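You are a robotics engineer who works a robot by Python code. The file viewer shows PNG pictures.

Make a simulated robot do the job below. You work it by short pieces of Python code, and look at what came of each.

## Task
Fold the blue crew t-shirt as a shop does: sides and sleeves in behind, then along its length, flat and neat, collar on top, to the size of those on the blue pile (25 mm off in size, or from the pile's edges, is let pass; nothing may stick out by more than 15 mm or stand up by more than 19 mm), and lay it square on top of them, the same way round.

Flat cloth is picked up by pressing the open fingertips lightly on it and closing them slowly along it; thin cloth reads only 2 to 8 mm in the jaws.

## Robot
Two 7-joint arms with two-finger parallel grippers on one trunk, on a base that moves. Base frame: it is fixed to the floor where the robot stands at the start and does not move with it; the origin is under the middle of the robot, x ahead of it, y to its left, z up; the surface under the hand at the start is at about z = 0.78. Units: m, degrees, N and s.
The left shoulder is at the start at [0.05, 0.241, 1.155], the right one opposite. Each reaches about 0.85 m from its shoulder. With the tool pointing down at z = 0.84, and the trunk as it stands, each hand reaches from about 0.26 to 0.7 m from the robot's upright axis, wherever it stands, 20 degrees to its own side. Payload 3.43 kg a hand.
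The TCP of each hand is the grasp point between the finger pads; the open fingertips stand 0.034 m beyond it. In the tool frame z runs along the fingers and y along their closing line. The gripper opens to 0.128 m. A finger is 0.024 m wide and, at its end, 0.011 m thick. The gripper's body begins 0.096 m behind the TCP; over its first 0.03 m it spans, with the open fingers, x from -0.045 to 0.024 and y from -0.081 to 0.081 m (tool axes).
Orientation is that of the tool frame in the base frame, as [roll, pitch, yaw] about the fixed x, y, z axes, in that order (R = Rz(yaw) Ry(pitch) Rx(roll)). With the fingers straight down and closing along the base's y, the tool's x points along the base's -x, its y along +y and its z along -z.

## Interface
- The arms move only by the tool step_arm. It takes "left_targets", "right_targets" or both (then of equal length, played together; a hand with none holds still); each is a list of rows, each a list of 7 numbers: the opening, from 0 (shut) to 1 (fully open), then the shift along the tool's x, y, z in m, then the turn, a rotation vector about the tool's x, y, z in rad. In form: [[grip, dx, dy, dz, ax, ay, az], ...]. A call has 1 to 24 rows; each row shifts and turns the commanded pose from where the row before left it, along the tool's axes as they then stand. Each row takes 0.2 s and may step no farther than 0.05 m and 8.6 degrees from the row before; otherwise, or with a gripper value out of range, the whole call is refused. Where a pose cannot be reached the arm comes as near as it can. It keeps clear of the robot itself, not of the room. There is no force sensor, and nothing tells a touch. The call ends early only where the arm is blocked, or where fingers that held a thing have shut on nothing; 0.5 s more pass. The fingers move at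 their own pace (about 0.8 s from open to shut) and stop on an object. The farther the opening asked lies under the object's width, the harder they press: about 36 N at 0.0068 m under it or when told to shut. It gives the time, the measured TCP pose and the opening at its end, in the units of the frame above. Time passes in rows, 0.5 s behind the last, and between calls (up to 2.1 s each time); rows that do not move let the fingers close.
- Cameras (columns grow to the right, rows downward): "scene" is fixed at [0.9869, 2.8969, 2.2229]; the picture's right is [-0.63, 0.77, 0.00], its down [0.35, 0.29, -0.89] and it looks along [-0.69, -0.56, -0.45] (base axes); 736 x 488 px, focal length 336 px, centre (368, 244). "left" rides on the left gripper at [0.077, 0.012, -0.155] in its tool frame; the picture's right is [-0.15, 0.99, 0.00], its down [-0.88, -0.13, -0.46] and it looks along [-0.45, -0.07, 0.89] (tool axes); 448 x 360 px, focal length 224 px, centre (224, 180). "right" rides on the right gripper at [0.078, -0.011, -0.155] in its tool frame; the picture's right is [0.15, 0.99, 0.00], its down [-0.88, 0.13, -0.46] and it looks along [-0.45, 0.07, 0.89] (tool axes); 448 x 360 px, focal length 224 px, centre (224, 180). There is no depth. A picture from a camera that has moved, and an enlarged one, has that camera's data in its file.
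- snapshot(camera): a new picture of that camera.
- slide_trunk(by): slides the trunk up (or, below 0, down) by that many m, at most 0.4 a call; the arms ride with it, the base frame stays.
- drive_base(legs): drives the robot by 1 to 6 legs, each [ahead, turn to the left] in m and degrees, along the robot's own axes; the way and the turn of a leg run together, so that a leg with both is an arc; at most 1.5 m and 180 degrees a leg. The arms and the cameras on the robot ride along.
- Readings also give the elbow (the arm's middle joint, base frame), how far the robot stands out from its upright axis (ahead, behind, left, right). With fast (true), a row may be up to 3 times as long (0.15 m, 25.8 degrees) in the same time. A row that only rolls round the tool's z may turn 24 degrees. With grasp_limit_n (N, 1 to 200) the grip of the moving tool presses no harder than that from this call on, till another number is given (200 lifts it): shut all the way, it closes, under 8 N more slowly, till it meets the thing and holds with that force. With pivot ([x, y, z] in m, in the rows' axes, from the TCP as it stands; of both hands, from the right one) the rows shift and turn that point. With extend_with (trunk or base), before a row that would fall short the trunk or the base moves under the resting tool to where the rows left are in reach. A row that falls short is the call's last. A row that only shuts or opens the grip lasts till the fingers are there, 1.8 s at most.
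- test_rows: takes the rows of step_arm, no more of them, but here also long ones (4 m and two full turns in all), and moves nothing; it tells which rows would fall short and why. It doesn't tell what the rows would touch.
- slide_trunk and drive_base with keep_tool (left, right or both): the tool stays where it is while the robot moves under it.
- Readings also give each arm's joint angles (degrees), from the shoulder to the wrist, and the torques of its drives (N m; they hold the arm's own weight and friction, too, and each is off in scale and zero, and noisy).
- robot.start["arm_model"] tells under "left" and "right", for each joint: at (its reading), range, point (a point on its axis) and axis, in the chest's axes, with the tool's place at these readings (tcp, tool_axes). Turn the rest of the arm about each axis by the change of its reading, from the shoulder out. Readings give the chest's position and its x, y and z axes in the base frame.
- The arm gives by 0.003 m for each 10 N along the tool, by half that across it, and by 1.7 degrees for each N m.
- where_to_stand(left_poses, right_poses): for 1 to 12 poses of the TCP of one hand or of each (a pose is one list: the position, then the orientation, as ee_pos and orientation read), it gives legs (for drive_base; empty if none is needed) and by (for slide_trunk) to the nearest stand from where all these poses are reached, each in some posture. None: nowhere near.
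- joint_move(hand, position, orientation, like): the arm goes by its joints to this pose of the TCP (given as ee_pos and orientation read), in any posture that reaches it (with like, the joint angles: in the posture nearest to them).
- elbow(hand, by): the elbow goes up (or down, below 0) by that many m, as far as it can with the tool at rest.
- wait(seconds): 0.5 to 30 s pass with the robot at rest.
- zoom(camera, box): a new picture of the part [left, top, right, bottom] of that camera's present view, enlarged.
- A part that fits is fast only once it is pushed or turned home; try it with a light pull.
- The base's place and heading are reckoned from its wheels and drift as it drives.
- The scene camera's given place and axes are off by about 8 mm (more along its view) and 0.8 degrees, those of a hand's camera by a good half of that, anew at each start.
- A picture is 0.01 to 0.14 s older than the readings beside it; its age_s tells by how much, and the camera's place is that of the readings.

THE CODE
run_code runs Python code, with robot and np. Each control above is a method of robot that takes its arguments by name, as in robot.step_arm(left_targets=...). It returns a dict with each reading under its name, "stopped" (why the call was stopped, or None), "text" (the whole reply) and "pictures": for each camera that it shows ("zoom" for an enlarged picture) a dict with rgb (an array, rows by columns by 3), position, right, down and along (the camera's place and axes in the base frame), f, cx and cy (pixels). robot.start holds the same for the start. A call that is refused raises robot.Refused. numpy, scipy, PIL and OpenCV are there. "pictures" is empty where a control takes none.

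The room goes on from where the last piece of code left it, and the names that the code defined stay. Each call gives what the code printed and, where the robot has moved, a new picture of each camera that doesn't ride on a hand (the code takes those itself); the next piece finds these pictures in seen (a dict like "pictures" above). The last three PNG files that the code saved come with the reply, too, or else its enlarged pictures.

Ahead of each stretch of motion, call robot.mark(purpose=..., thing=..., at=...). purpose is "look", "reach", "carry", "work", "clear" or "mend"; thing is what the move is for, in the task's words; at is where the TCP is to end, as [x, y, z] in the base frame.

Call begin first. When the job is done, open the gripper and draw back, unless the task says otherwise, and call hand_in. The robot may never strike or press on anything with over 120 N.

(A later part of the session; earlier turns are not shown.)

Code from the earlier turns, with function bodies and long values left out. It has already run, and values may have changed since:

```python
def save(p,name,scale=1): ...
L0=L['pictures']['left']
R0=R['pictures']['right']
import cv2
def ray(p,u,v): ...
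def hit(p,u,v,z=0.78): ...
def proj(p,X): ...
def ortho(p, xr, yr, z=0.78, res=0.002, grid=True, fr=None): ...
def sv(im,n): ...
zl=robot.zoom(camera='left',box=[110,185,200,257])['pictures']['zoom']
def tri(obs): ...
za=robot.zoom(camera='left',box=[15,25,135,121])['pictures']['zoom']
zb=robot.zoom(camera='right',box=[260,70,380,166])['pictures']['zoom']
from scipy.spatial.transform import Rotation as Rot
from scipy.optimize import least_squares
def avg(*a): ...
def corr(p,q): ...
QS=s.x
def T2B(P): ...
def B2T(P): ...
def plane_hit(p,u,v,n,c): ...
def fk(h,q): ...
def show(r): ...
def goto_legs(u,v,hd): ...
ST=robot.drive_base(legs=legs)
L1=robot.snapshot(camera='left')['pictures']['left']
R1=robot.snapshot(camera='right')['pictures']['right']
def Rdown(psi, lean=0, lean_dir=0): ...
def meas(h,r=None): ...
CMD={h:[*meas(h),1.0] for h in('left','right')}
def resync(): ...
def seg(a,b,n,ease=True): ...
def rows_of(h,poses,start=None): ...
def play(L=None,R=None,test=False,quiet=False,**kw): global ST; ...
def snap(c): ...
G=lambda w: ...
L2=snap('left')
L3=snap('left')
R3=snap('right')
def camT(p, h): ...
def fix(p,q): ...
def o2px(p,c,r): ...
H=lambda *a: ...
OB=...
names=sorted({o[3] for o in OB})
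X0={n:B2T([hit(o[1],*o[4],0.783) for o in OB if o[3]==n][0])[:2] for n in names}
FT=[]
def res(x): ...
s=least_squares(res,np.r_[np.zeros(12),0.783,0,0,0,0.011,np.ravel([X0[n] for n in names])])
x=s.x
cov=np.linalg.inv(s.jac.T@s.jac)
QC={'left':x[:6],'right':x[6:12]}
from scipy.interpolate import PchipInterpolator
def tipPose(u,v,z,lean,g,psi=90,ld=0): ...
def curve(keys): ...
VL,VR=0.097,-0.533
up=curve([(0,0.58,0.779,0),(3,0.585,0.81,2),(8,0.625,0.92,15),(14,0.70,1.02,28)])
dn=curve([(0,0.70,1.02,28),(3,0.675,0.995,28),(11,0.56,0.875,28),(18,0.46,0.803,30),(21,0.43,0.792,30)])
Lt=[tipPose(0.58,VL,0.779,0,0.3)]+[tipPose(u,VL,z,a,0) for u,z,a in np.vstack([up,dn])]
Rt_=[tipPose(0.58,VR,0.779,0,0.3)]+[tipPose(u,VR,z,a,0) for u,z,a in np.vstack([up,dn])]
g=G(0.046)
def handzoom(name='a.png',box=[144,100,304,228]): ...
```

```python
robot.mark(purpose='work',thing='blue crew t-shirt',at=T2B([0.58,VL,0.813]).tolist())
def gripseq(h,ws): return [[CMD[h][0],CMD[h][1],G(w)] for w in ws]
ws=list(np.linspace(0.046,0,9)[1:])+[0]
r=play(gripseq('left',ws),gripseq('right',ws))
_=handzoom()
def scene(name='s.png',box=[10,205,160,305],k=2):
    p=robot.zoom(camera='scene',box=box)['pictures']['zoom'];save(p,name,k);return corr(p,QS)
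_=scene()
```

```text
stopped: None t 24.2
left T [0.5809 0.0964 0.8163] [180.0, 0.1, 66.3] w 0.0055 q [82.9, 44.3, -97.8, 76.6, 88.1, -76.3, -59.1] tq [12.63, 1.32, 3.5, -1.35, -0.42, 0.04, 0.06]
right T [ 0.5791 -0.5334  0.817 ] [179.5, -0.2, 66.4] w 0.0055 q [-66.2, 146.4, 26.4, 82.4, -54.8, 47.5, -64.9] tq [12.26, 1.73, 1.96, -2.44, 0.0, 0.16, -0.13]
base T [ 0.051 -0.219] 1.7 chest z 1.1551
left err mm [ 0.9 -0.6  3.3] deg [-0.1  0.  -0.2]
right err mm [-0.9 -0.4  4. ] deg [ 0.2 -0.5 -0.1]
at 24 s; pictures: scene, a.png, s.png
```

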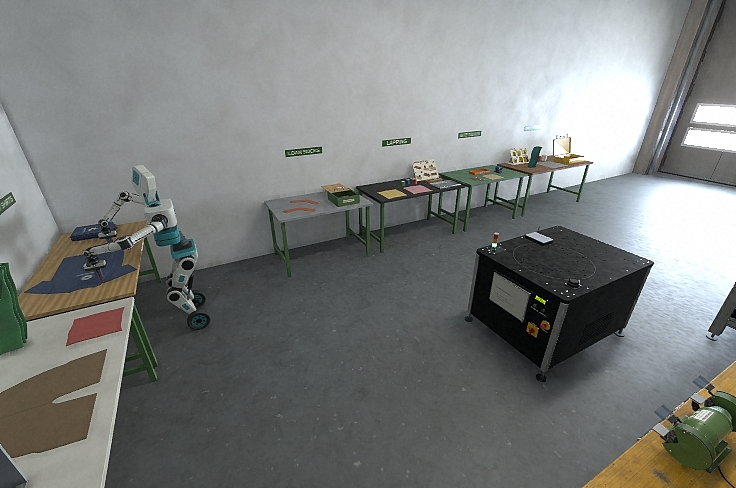

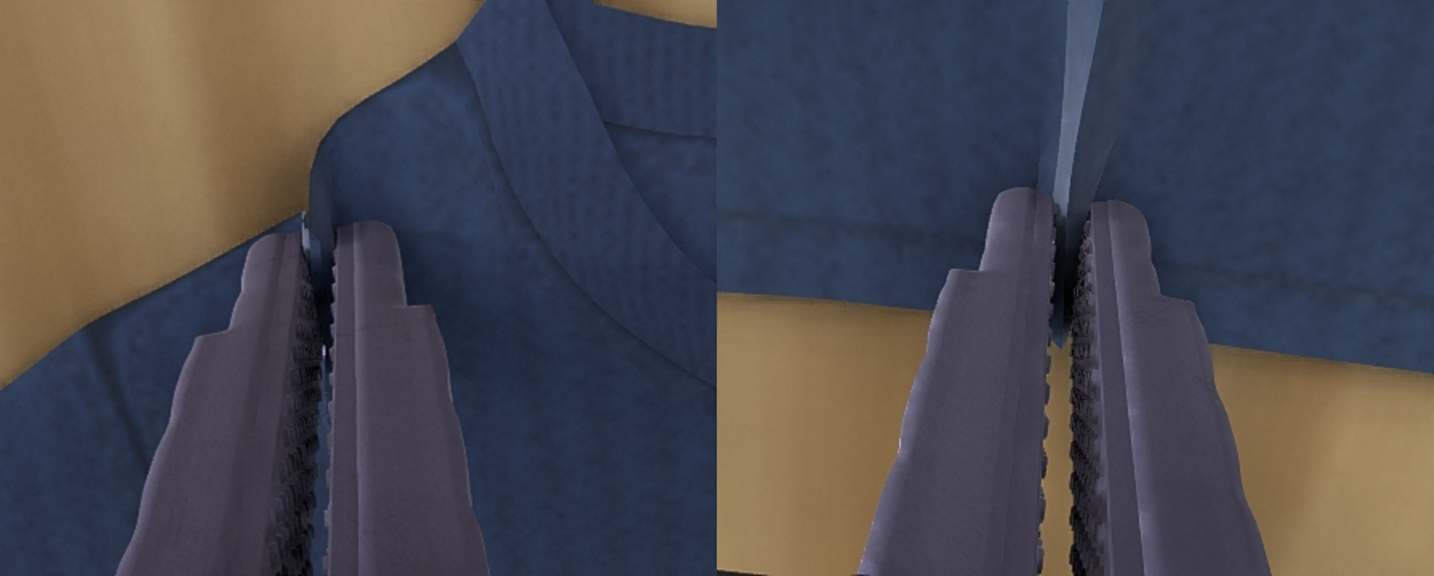

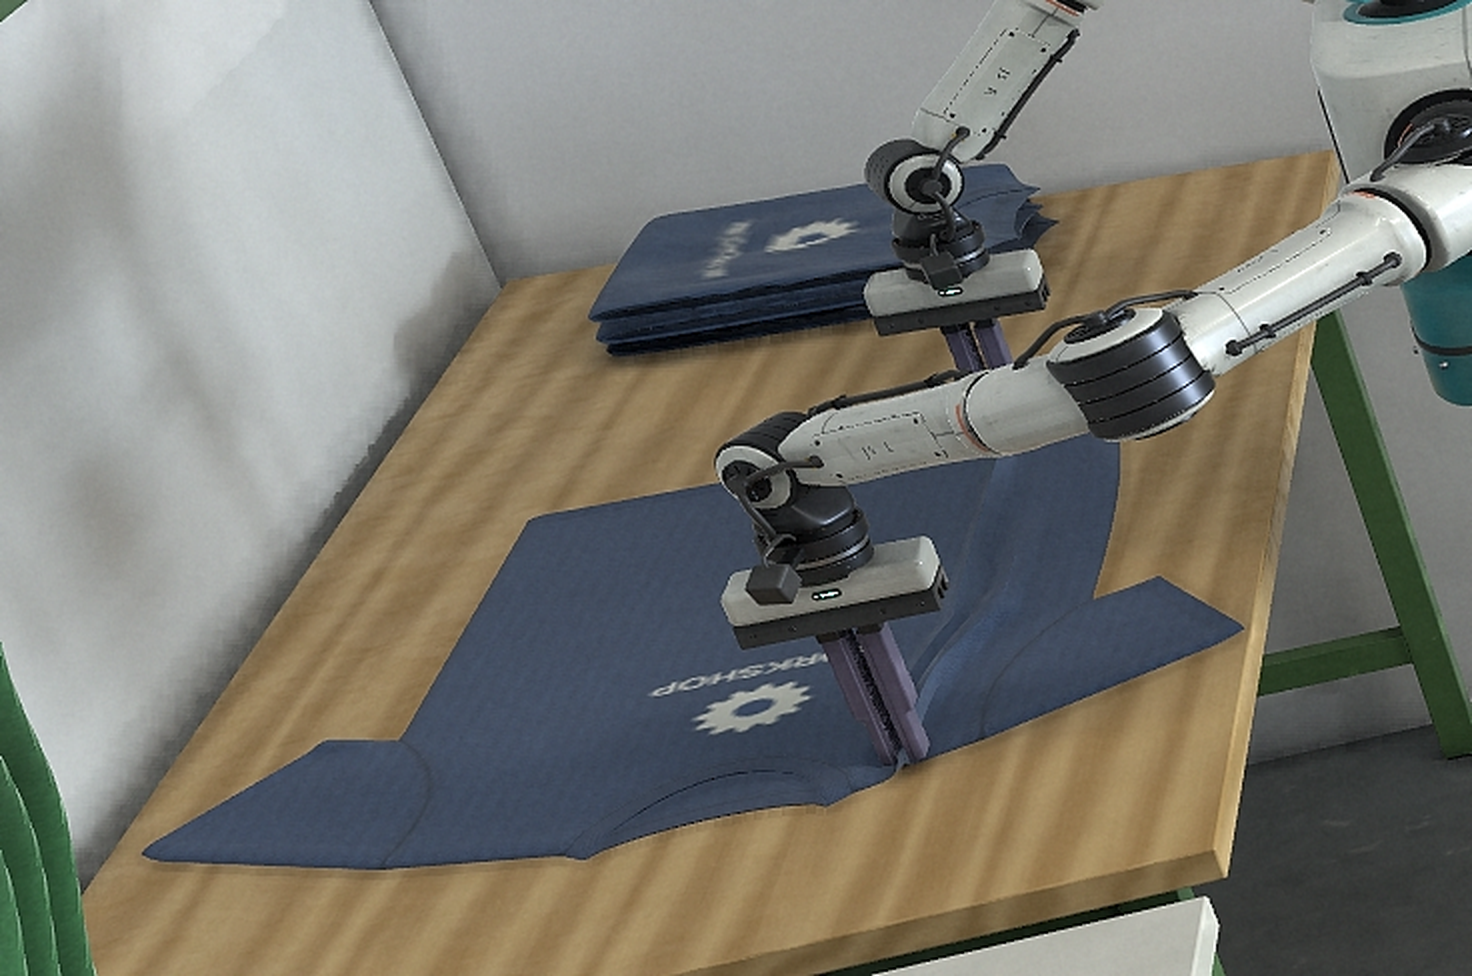

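```python
robot.mark(purpose='work',thing='blue crew t-shirt',at=T2B(tipPose(0.70,VL,1.02,28,0)[0]).tolist())
sp=np.minimum(np.arange(1,len(up)+1)/6,1)*0.002
r=play([tipPose(u,VL+s_,z,a,0) for (u,z,a),s_ in zip(up,sp)],[tipPose(u,VR-s_,z,a,0) for (u,z,a),s_ in zip(up,sp)])
def hands(name='a.png',k=1.7):
    a=fix(snap('left'),QC['left']);b=fix(snap('right'),QC['right'])
    sv(cv2.resize(np.hstack([a['rgb'],b['rgb']]).astype(np.uint8),None,fx=k,fy=k,interpolation=cv2.INTER_CUBIC),name);return a,b
_=hands();_=scene()
```

```text
stopped: None t 27.6
left T [0.6846 0.0982 1.05  ] [152.1, -0.1, 66.7] w 0.0035 q [101.4, 45.9, -88.9, 78.9, 81.2, -76.9, -57.5] tq [15.45, -0.07, 6.01, -1.77, -0.52, 0.55, -0.02]
right T [ 0.684  -0.5347  1.0497] [152.1, -0.2, 66.6] w 0.0053 q [-45.8, 139.3, 38.2, 83.6, -69.7, 52.4, -58.2] tq [13.97, 4.49, 4.7, -4.82, -0.37, -0.41, -0.16]
base T [ 0.051 -0.219] 1.7 chest z 1.1556
left err mm [ 0.6 -0.8 -0. ] deg [0.1 0.1 0.2]
right err mm [ 0.   0.3 -0.3] deg [0.2 0.1 0.1]
at 28 s; pictures: scene, a.png, s.png
```

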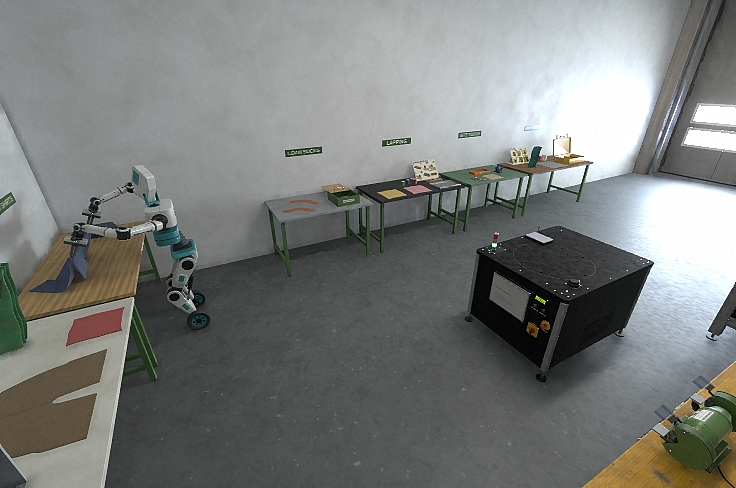

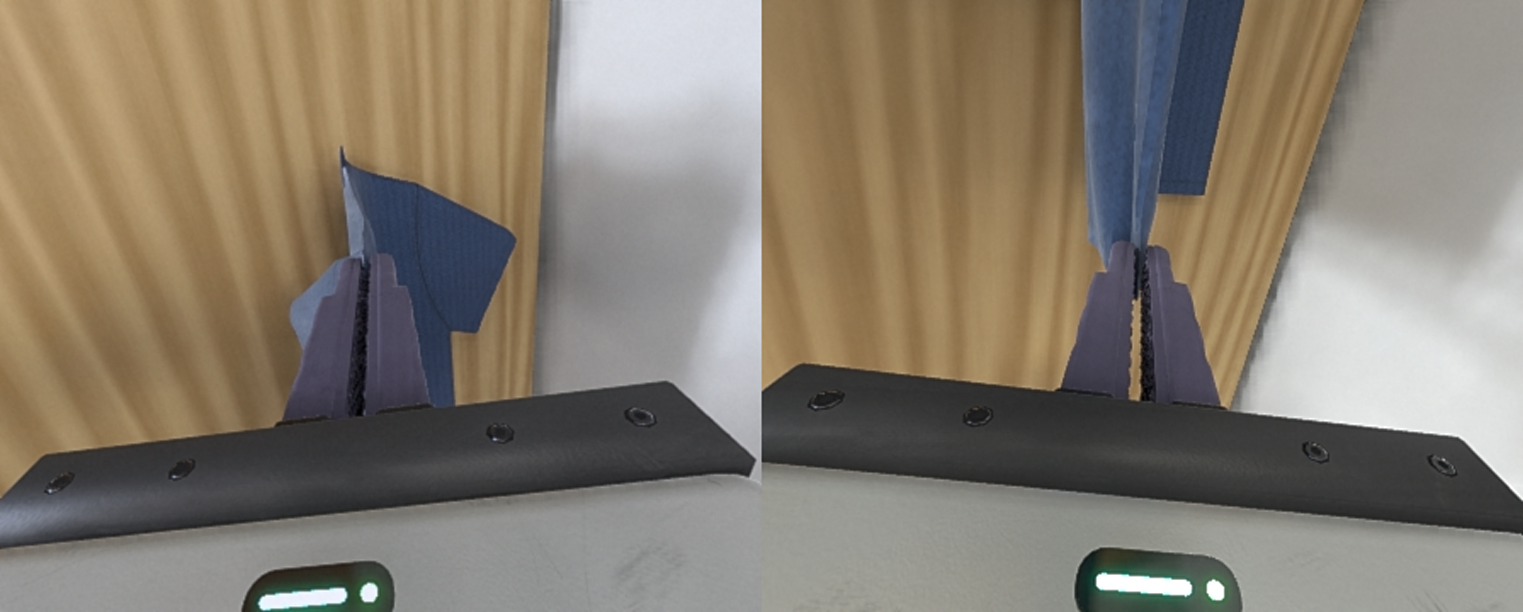

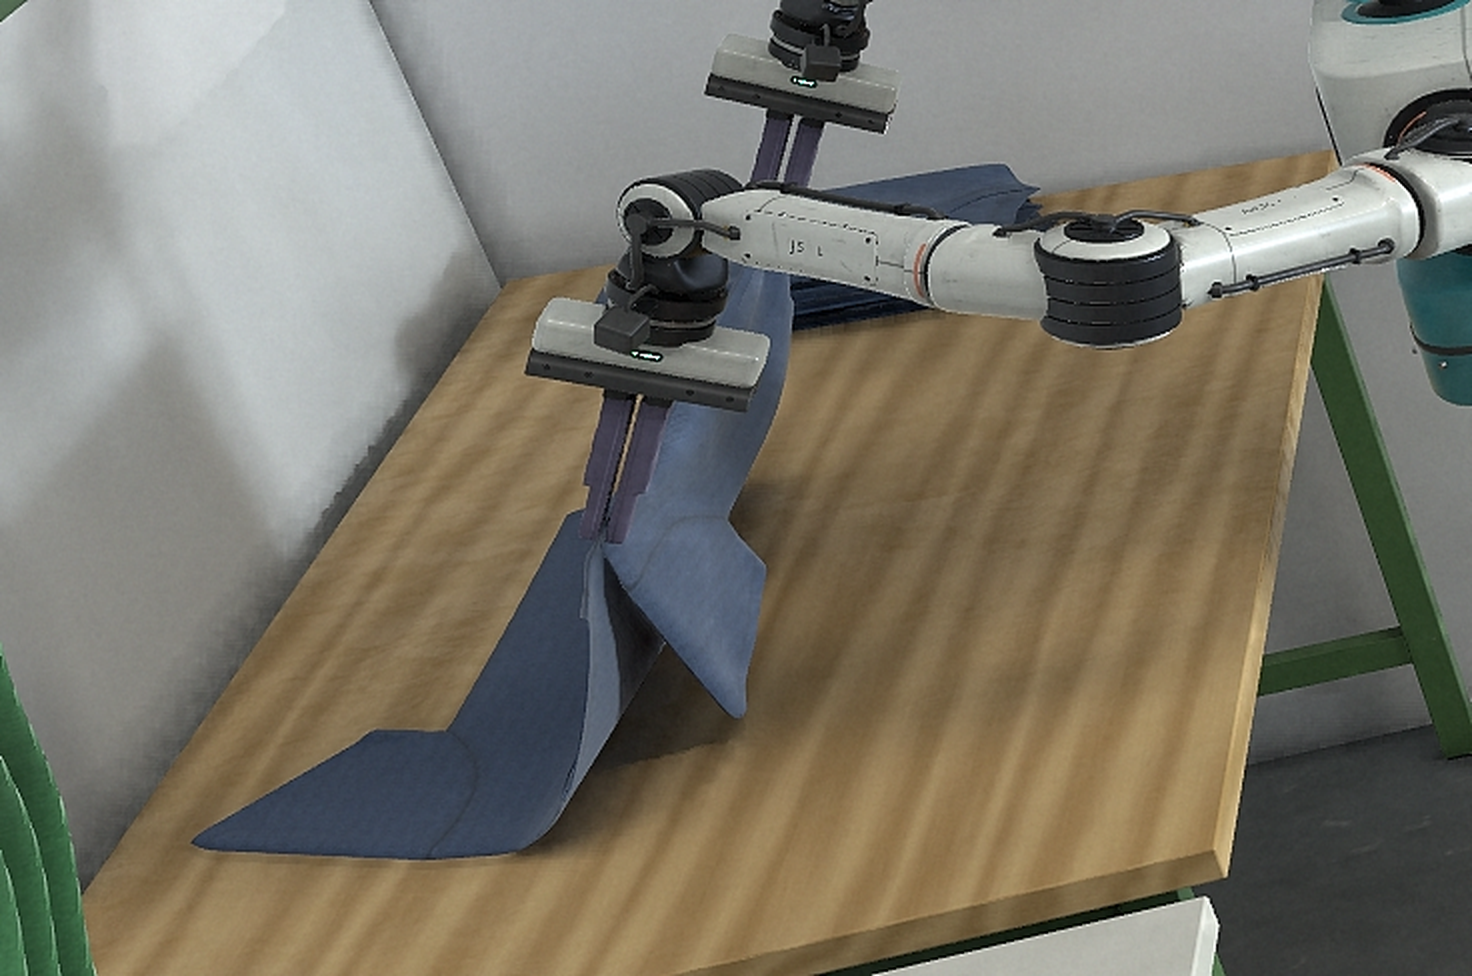

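```python
a,b=handzoom(box=[140,90,300,218])
S1=scene(box=[50,235,110,295])
zl2=robot.zoom(camera='left',box=[150,140,250,220])['pictures']['zoom'];save(zl2,'b.png',2)
```

```text
at 30 s; pictures: a.png, s.png, b.png
```

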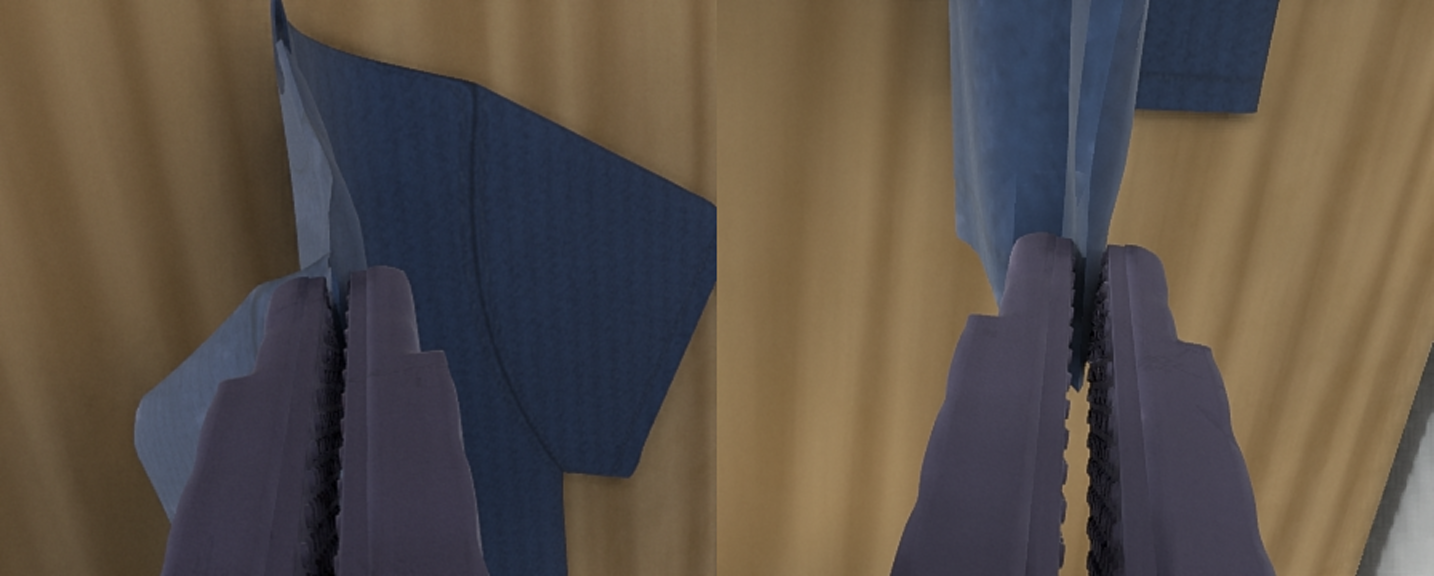

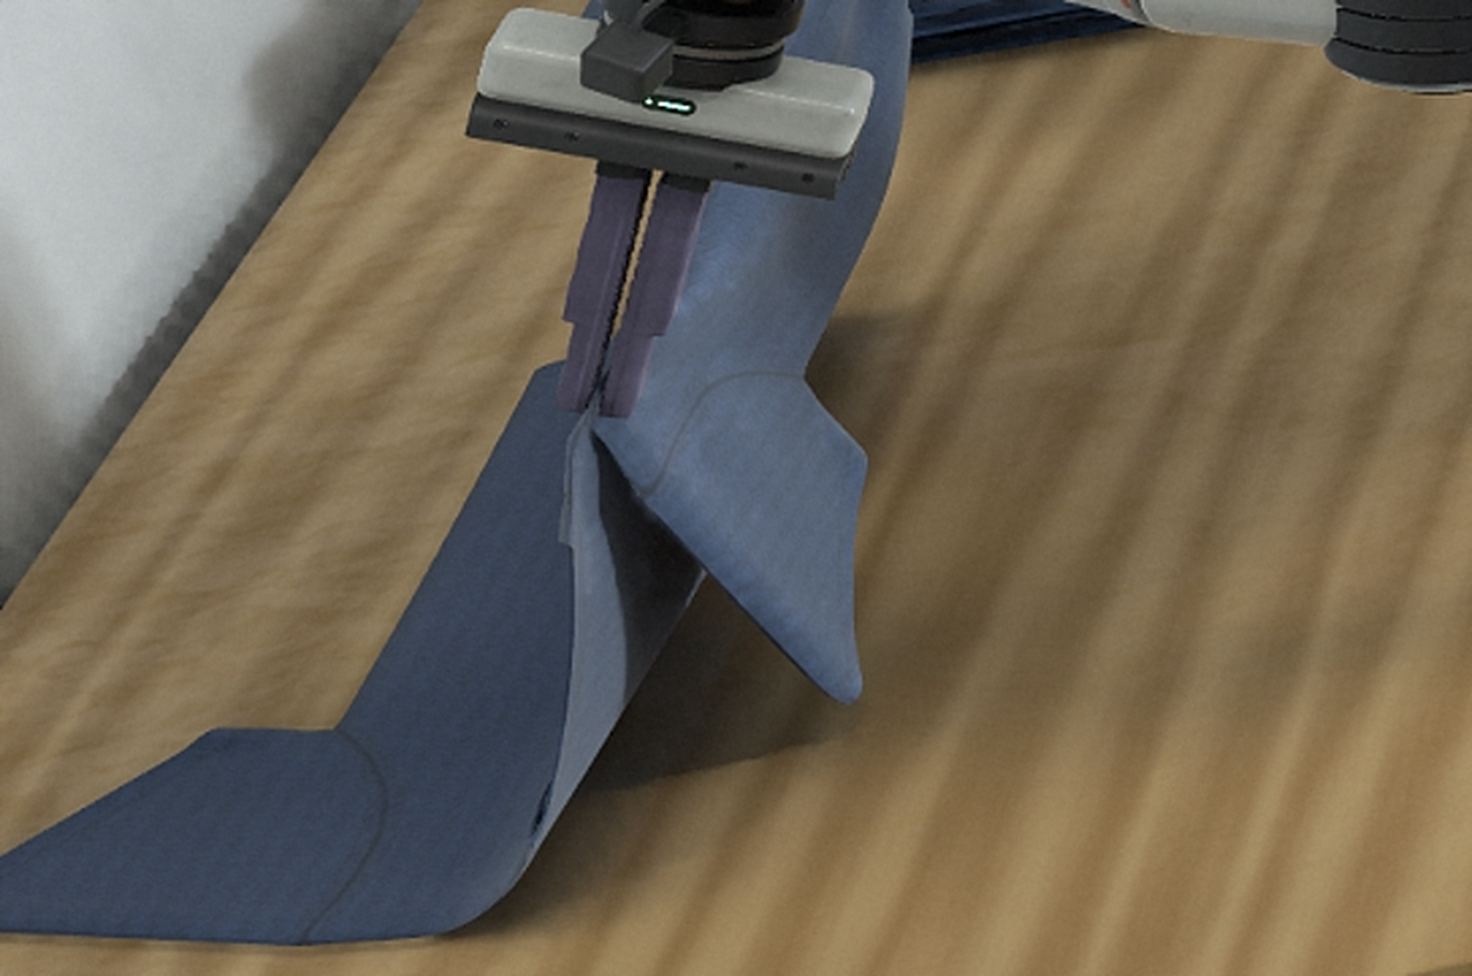

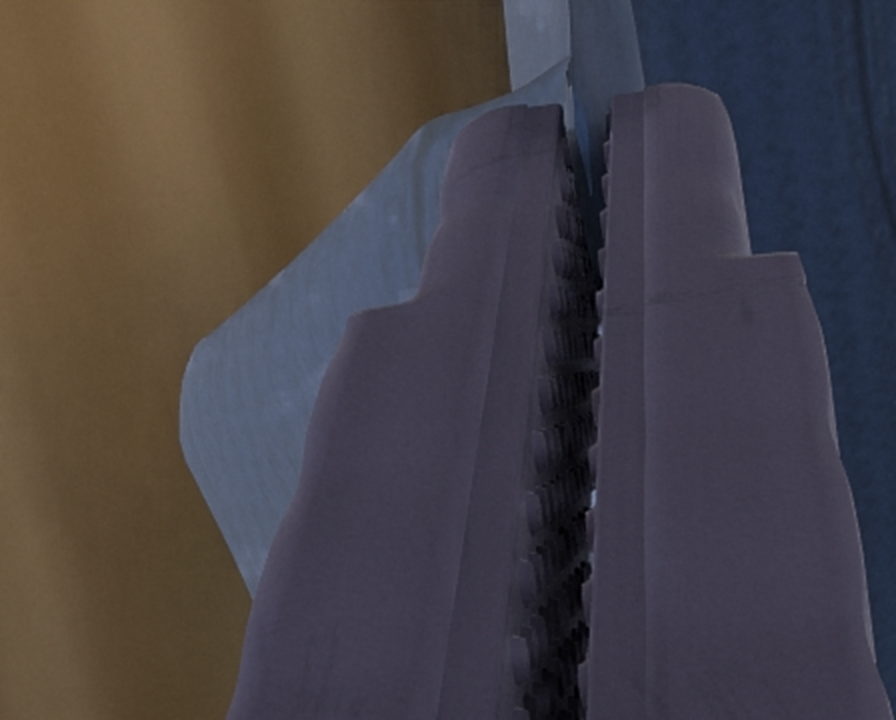

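```python
ZL=fix(zl2,QC['left'])
for px in[(195,345),(180,400),(182,445)]:
    X,e=tri([(S1,850/2,702/2),(ZL,px[0]/2,px[1]/2)]);print(np.round(B2T(X),3),e)
for v in (0,-0.02,-0.04): print(np.round(B2T(plane_hit(S1,850/2,702/2,T2B([0,1,0]),v)),3))
print('low',np.round(B2T(plane_hit(S1,866/2,458/2,T2B([0,1,0]),-0.155)),3),'pit',np.round(B2T(plane_hit(S1,805/2,378/2,T2B([0,1,0]),-0.136)),3),'sh',np.round(B2T(plane_hit(S1,645/2,495/2,T2B([0,1,0]),0.093)),3))
print('finger', proj(S1,T2B([0.70,0.11,1.02]))[0]*2)
```

```text
[0.689 0.006 0.808] [array([-9.3,  2.4]), array([-15.4,   9.2])]
[ 0.688 -0.006  0.802] [array([-3.7,  1.1]), array([-6. ,  3.8])]
[ 0.69  -0.018  0.797] [array([-0.5,  0.2]), array([-0.9,  0.6])]
[0.683 0.    0.805]
[ 0.69  -0.02   0.796]
[ 0.696 -0.04   0.787]
low [ 0.683 -0.155  0.864] pit [ 0.687 -0.136  0.92 ] sh [0.693 0.093 0.972]
finger [576.3562382 424.1024416]
at 30 s; pictures: none, as the robot has not moved
```

```python
dn=curve([(0,0.70,1.02,28),(4,0.672,0.985,28),(12,0.565,0.885,28),(20,0.465,0.805,32),(23,0.44,0.794,35)])
robot.mark(purpose='work',thing='blue crew t-shirt',at=T2B(tipPose(0.44,VL,0.794,35,0)[0]).tolist())
VL2,VR2=VL+0.002,VR-0.002
r=play([tipPose(u,VL2,z,a,0) for u,z,a in dn[:12]],[tipPose(u,VR2,z,a,0) for u,z,a in dn[:12]])
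_=hands();_=scene()
```

```text
stopped: None t 32.7
left T [0.5487 0.0989 0.9151] [152.2, 0.0, 66.7] w 0.0035 q [89.9, 67.8, -95.9, 116.8, 65.1, -66.7, -36.8] tq [11.41, 0.05, 5.99, -1.3, -0.58, 0.18, -0.01]
right T [ 0.5493 -0.5344  0.9146] [151.9, -0.2, 66.6] w 0.0053 q [-39.5, 126.4, 19.6, 120.2, -107.9, 39.5, -21.8] tq [10.05, 5.53, 4.46, -2.85, -0.24, 0.07, -0.17]
base T [ 0.051 -0.219] 1.7 chest z 1.1552
left err mm [-0.4 -0.1  0.1] deg [-0.   0.2  0.2]
right err mm [ 0.3  0.6 -0.4] deg [ 0.2 -0.1  0.1]
at 33 s; pictures: scene, a.png, s.png
```

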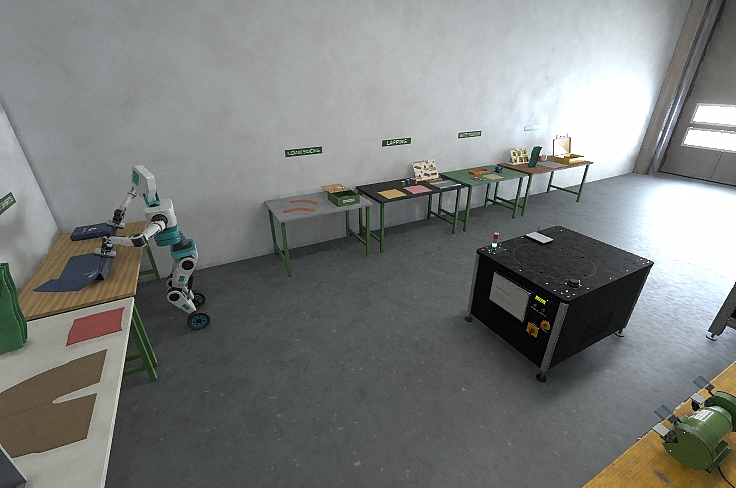

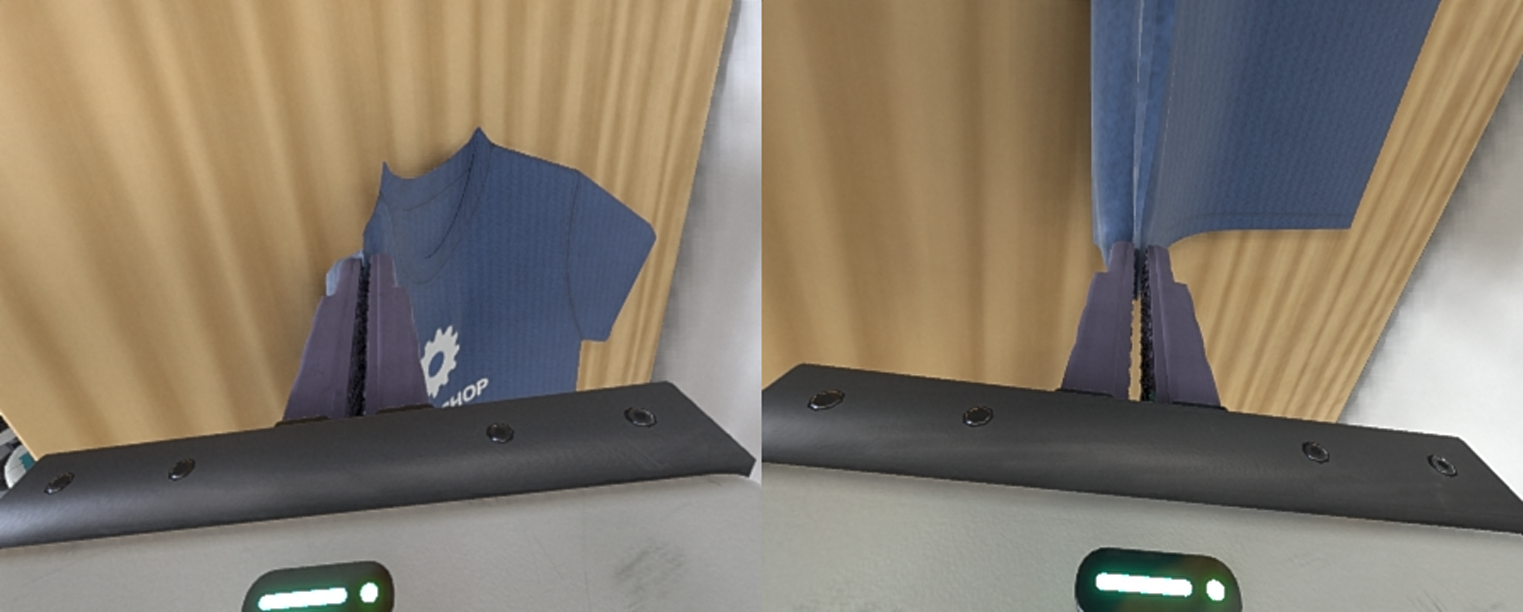

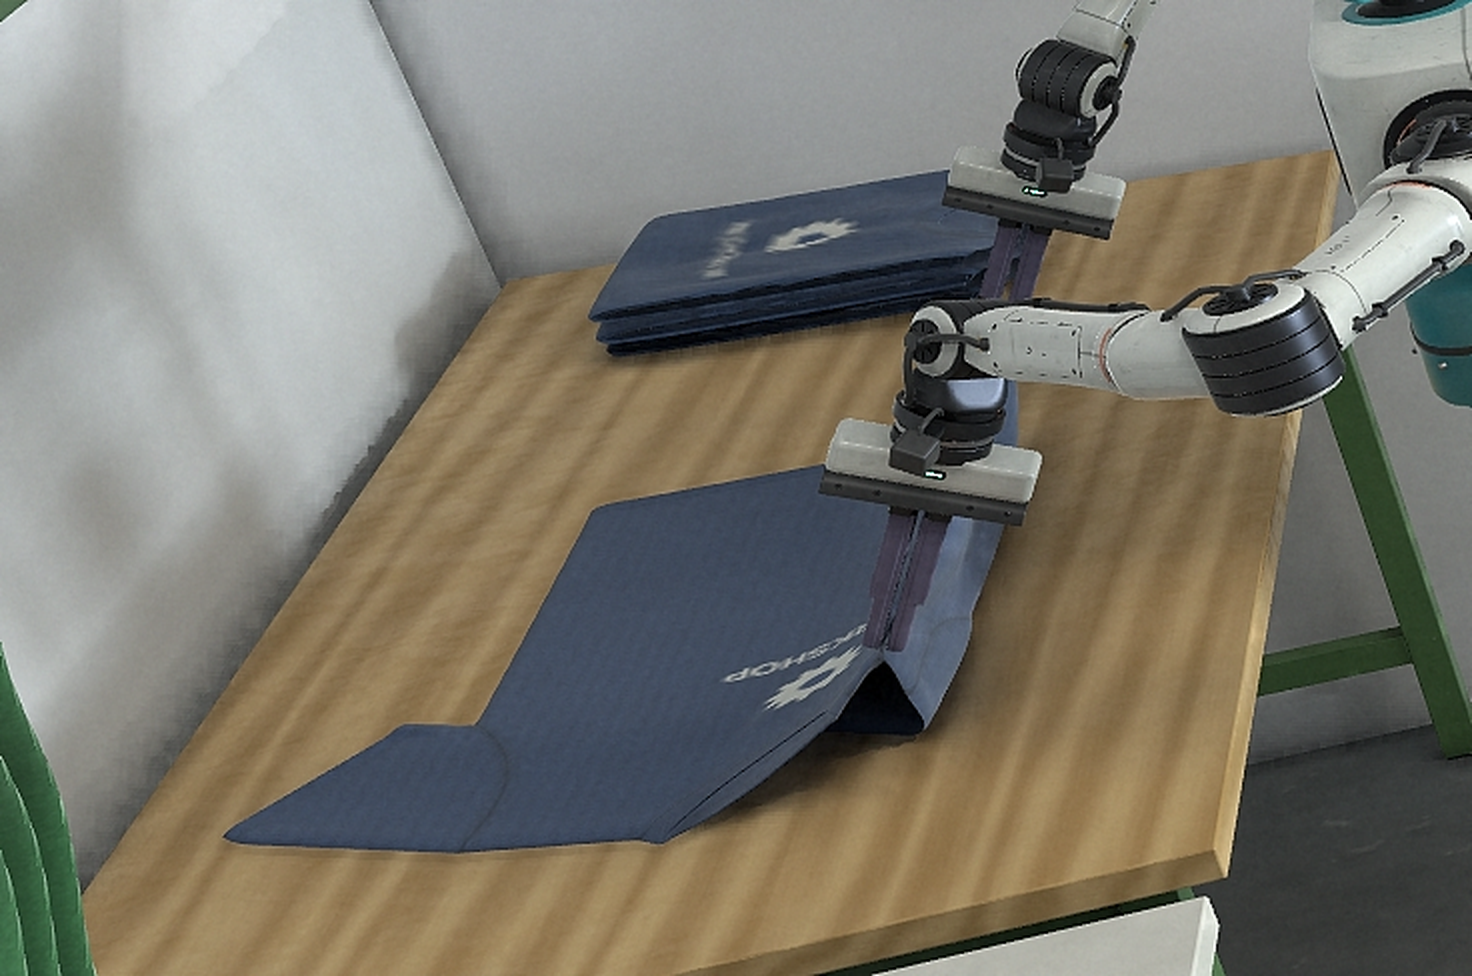

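```python
dn2=curve([(0,0.565,0.885,28),(3,0.535,0.862,29),(9,0.465,0.807,32),(13,0.435,0.794,35)])
r=play([tipPose(u,VL2,z,a,0) for u,z,a in dn2],[tipPose(u,VR2,z,a,0) for u,z,a in dn2])
a,b=hands();_=scene()
```

```text
stopped: None t 36.7
left T [0.4158 0.0987 0.8223] [145.4, 0.2, 66.5] w 0.0033 q [69.3, 84.9, -106.0, 140.2, 22.8, -55.6, -12.9] tq [5.86, 2.88, 3.89, 1.1, -0.55, -0.01, -0.01]
right T [ 0.4159 -0.535   0.8217] [144.9, -0.1, 66.3] w 0.0051 q [-50.4, 97.1, 8.0, 142.7, -164.4, 54.2, -0.7] tq [4.95, 5.67, 3.73, 1.87, -0.31, 0.19, -0.04]
base T [ 0.051 -0.219] 1.7 chest z 1.1552
left err mm [ 0.3 -0.3  0.4] deg [-0.2  0.4  0. ]
right err mm [ 0.4 -0.  -0.2] deg [ 0.1 -0.1 -0.2]
at 37 s; pictures: scene, a.png, s.png
```

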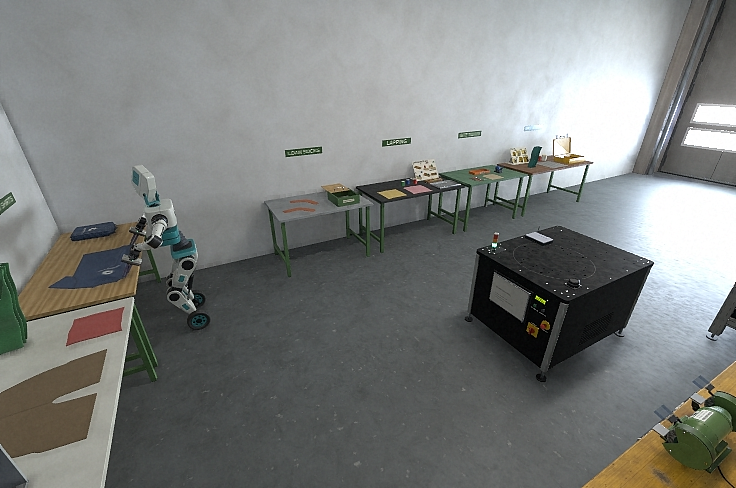

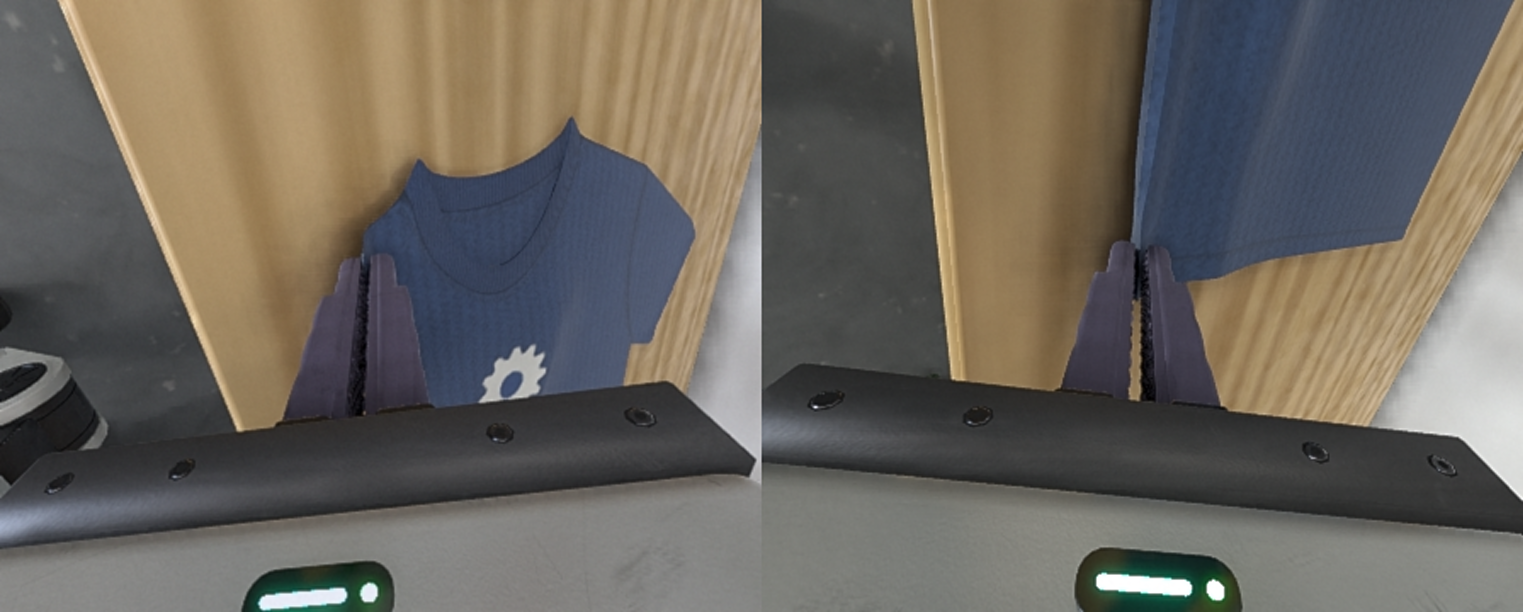

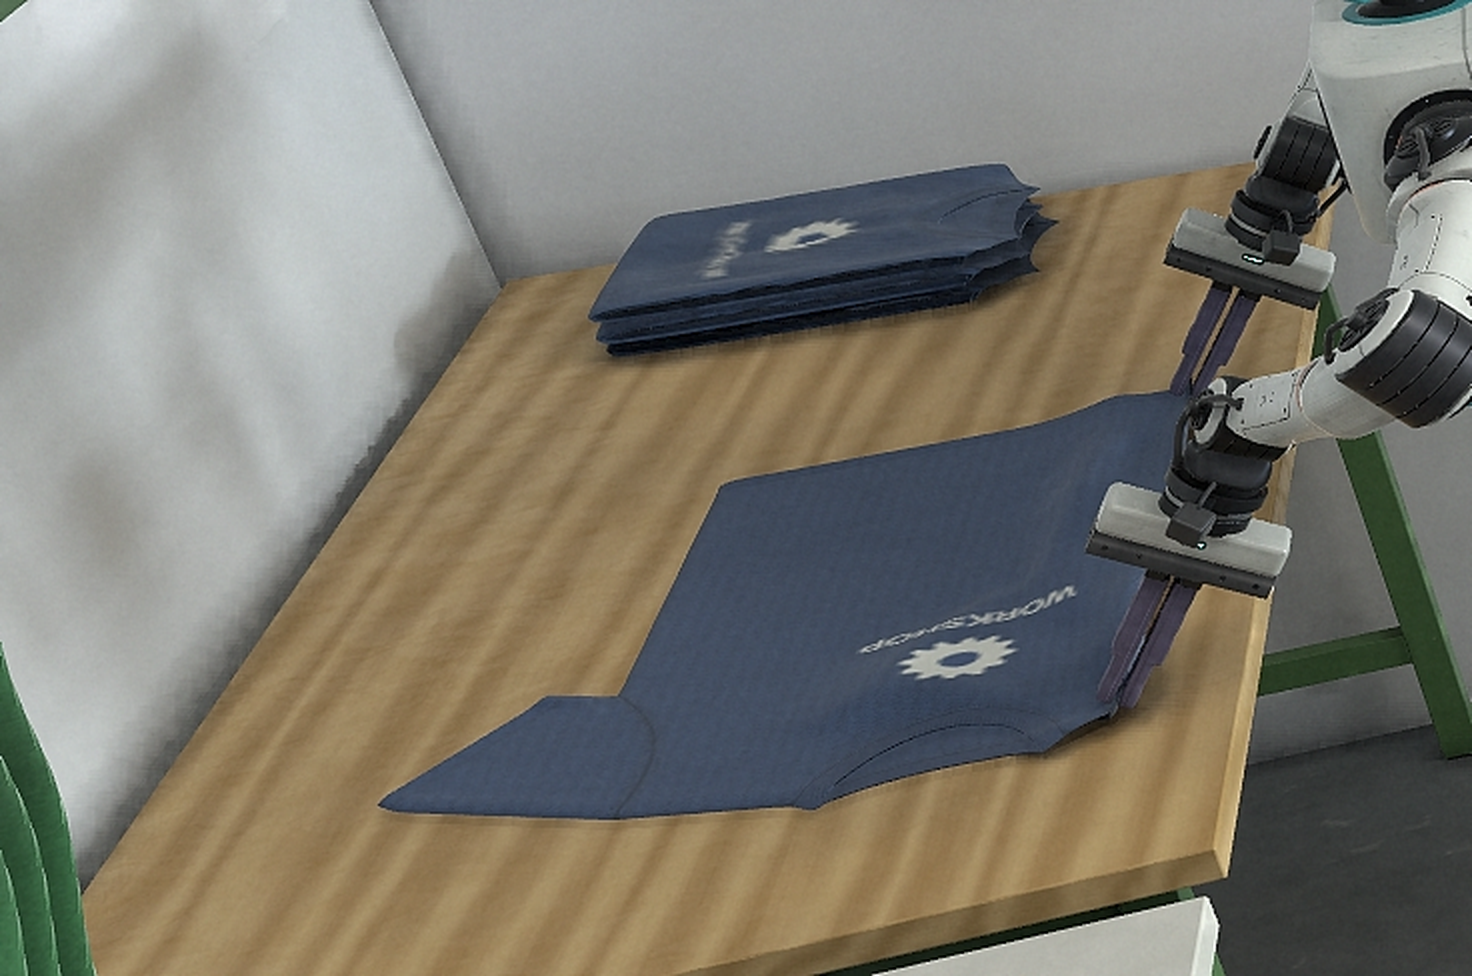

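```python
S2=scene(box=[95,232,145,265])
zr4=robot.zoom(camera='right',box=[190,60,400,200])['pictures']['zoom'];save(zr4,'b.png',2.5)
S3=scene('c.png',box=[85,255,145,295])
```

```text
at 37 s; pictures: s.png, b.png, c.png
```

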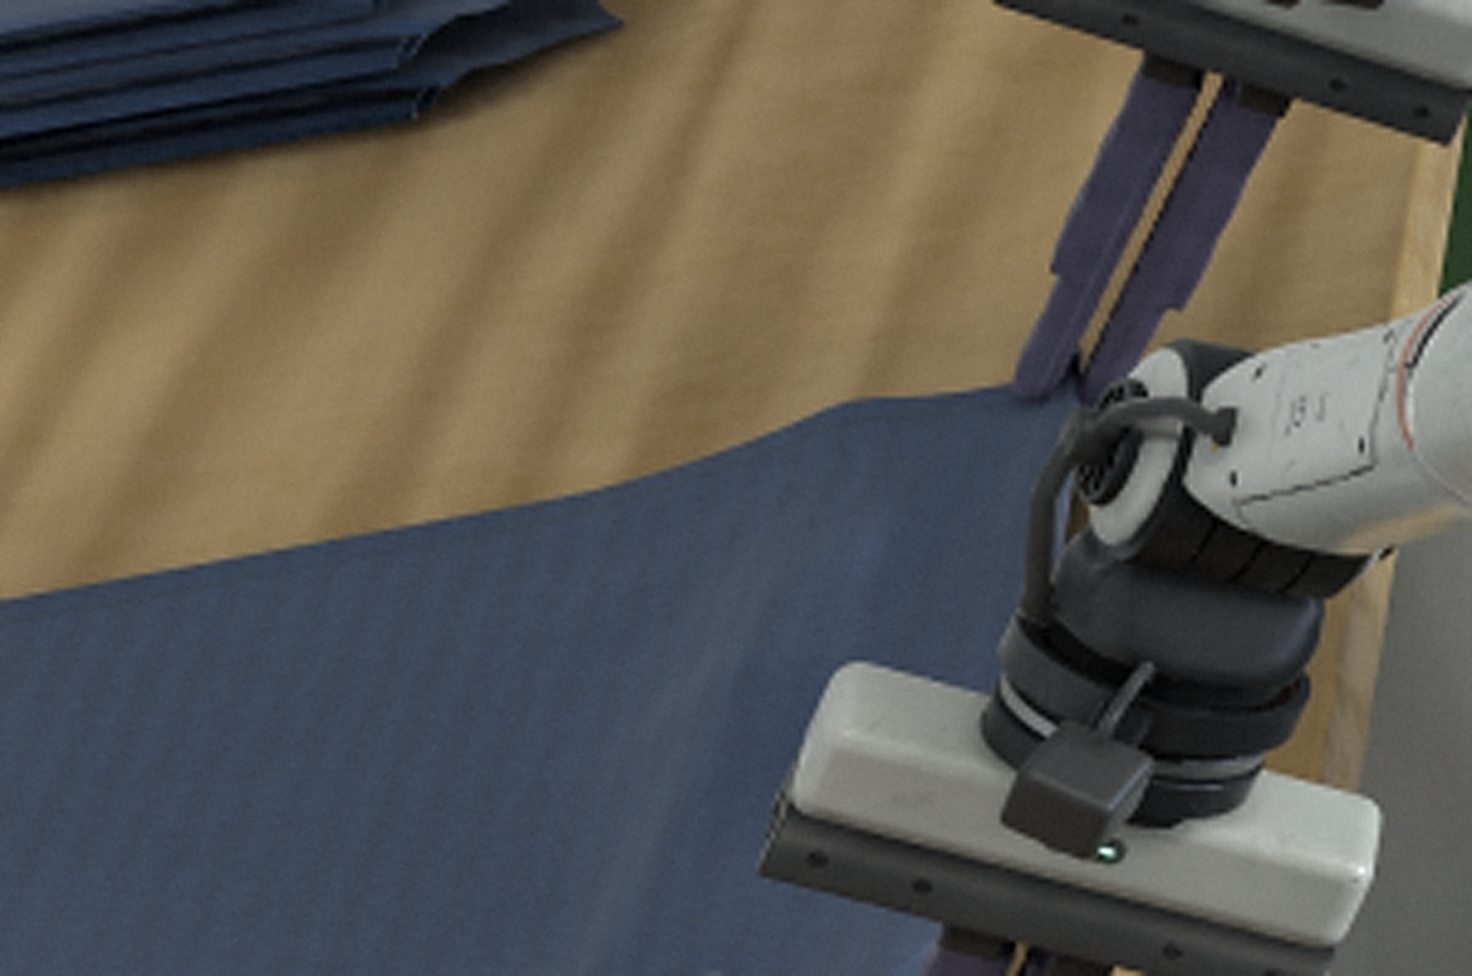

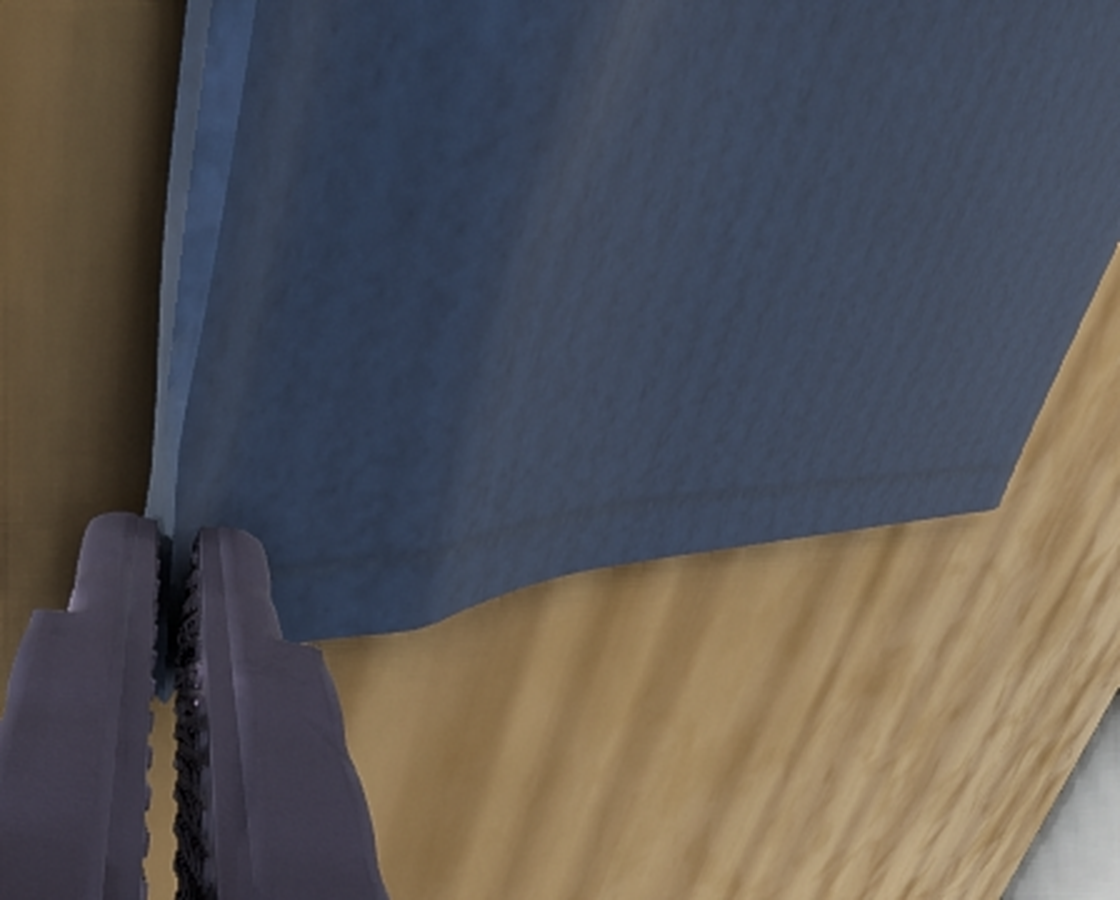

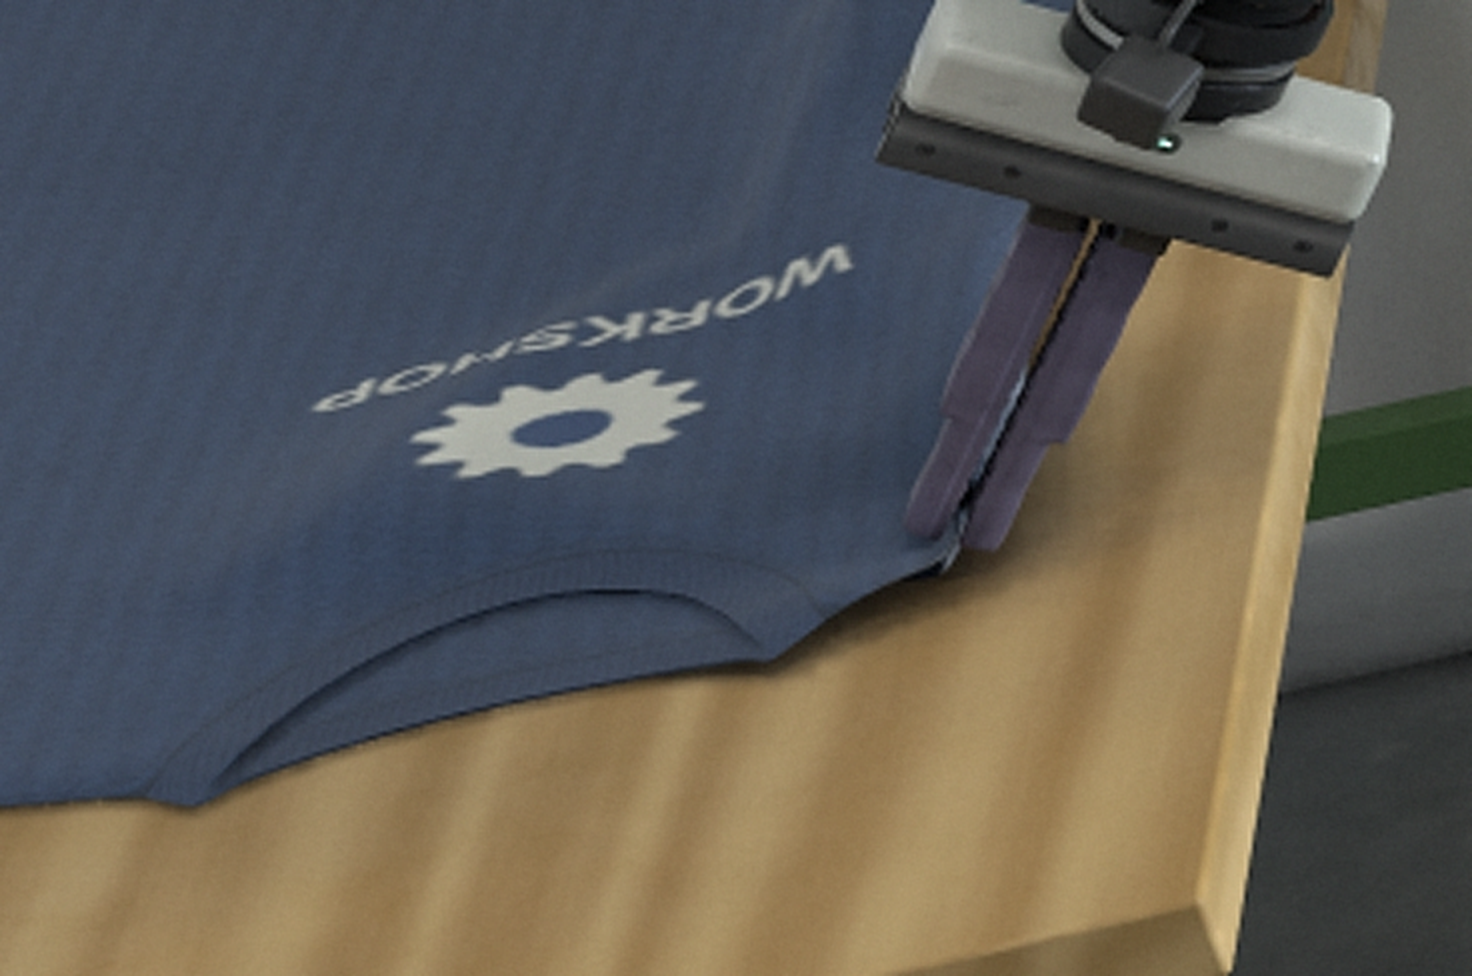

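```python
ZR=fix(zr4,QC['right'])
for px in[(300,642),(370,637),(420,630),(470,605),(520,587),(570,573),(700,553),(1000,508)]:
    print('R',np.round(B2T(plane_hit(ZR,px[0]/2.5,px[1]/2.5,T2B([0,1,0]),-0.549)),4))
for px in[(1015,382),(920,397),(850,401),(760,437),(660,472),(560,497),(300,547),(0,602)]:
    print('S',np.round(B2T(plane_hit(S2,px[0]/2,px[1]/2,T2B([0,1,0]),-0.549)),4))
```

```text
R [ 0.4693 -0.549   0.7931]
R [ 0.4854 -0.549   0.7956]
R [ 0.4988 -0.549   0.7962]
R [ 0.5213 -0.549   0.7894]
R [ 0.5434 -0.549   0.7848]
R [ 0.5657 -0.549   0.7817]
R [ 0.6224 -0.549   0.7812]
R [ 0.8169 -0.549   0.7803]
S [ 0.4438 -0.549   0.799 ]
S [ 0.4695 -0.549   0.7998]
S [ 0.4877 -0.549   0.8028]
S [ 0.5139 -0.549   0.7962]
S [ 0.5424 -0.549   0.7907]
S [ 0.5697 -0.549   0.7885]
S [ 0.6385 -0.549   0.7878]
S [ 0.7161 -0.549   0.788 ]
at 37 s; pictures: none, as the robot has not moved
```

```python
P,Rr=meas('right')
for px in[(194.7,143),(200,150),(204,158)]:
    X=B2T(plane_hit(b,*px,T2B([0,1,0]),-0.549));t=Rr.T@(X-P);ps=tipPose(0,0,0,28,0)
    print(np.round(t,3),np.round(ps[0]+ps[1]@t,3))
S4=scene('c.png',box=[60,240,140,293])
g_=cv2.cvtColor(np.asarray(S4['rgb']).astype(np.uint8),cv2.COLOR_RGB2GRAY)
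o=ortho(S4,(0.35,1.0),(-0.62,0.2),z=0.79,res=0.001,fr=T2B,grid=False).astype(float)
o=np.clip((cv2.GaussianBlur(o,(0,0),2)-np.array([45,55,75]))*6,0,255).astype(np.uint8);sv(o,'b.png')
```

```text
[-0.014 -0.03   0.103] [ 0.006 -0.014 -0.075]
[-0.014 -0.022  0.082] [ 0.003 -0.014 -0.052]
[-0.014 -0.016  0.06 ] [-0.002 -0.014 -0.031]
at 37 s; pictures: c.png, b.png
```

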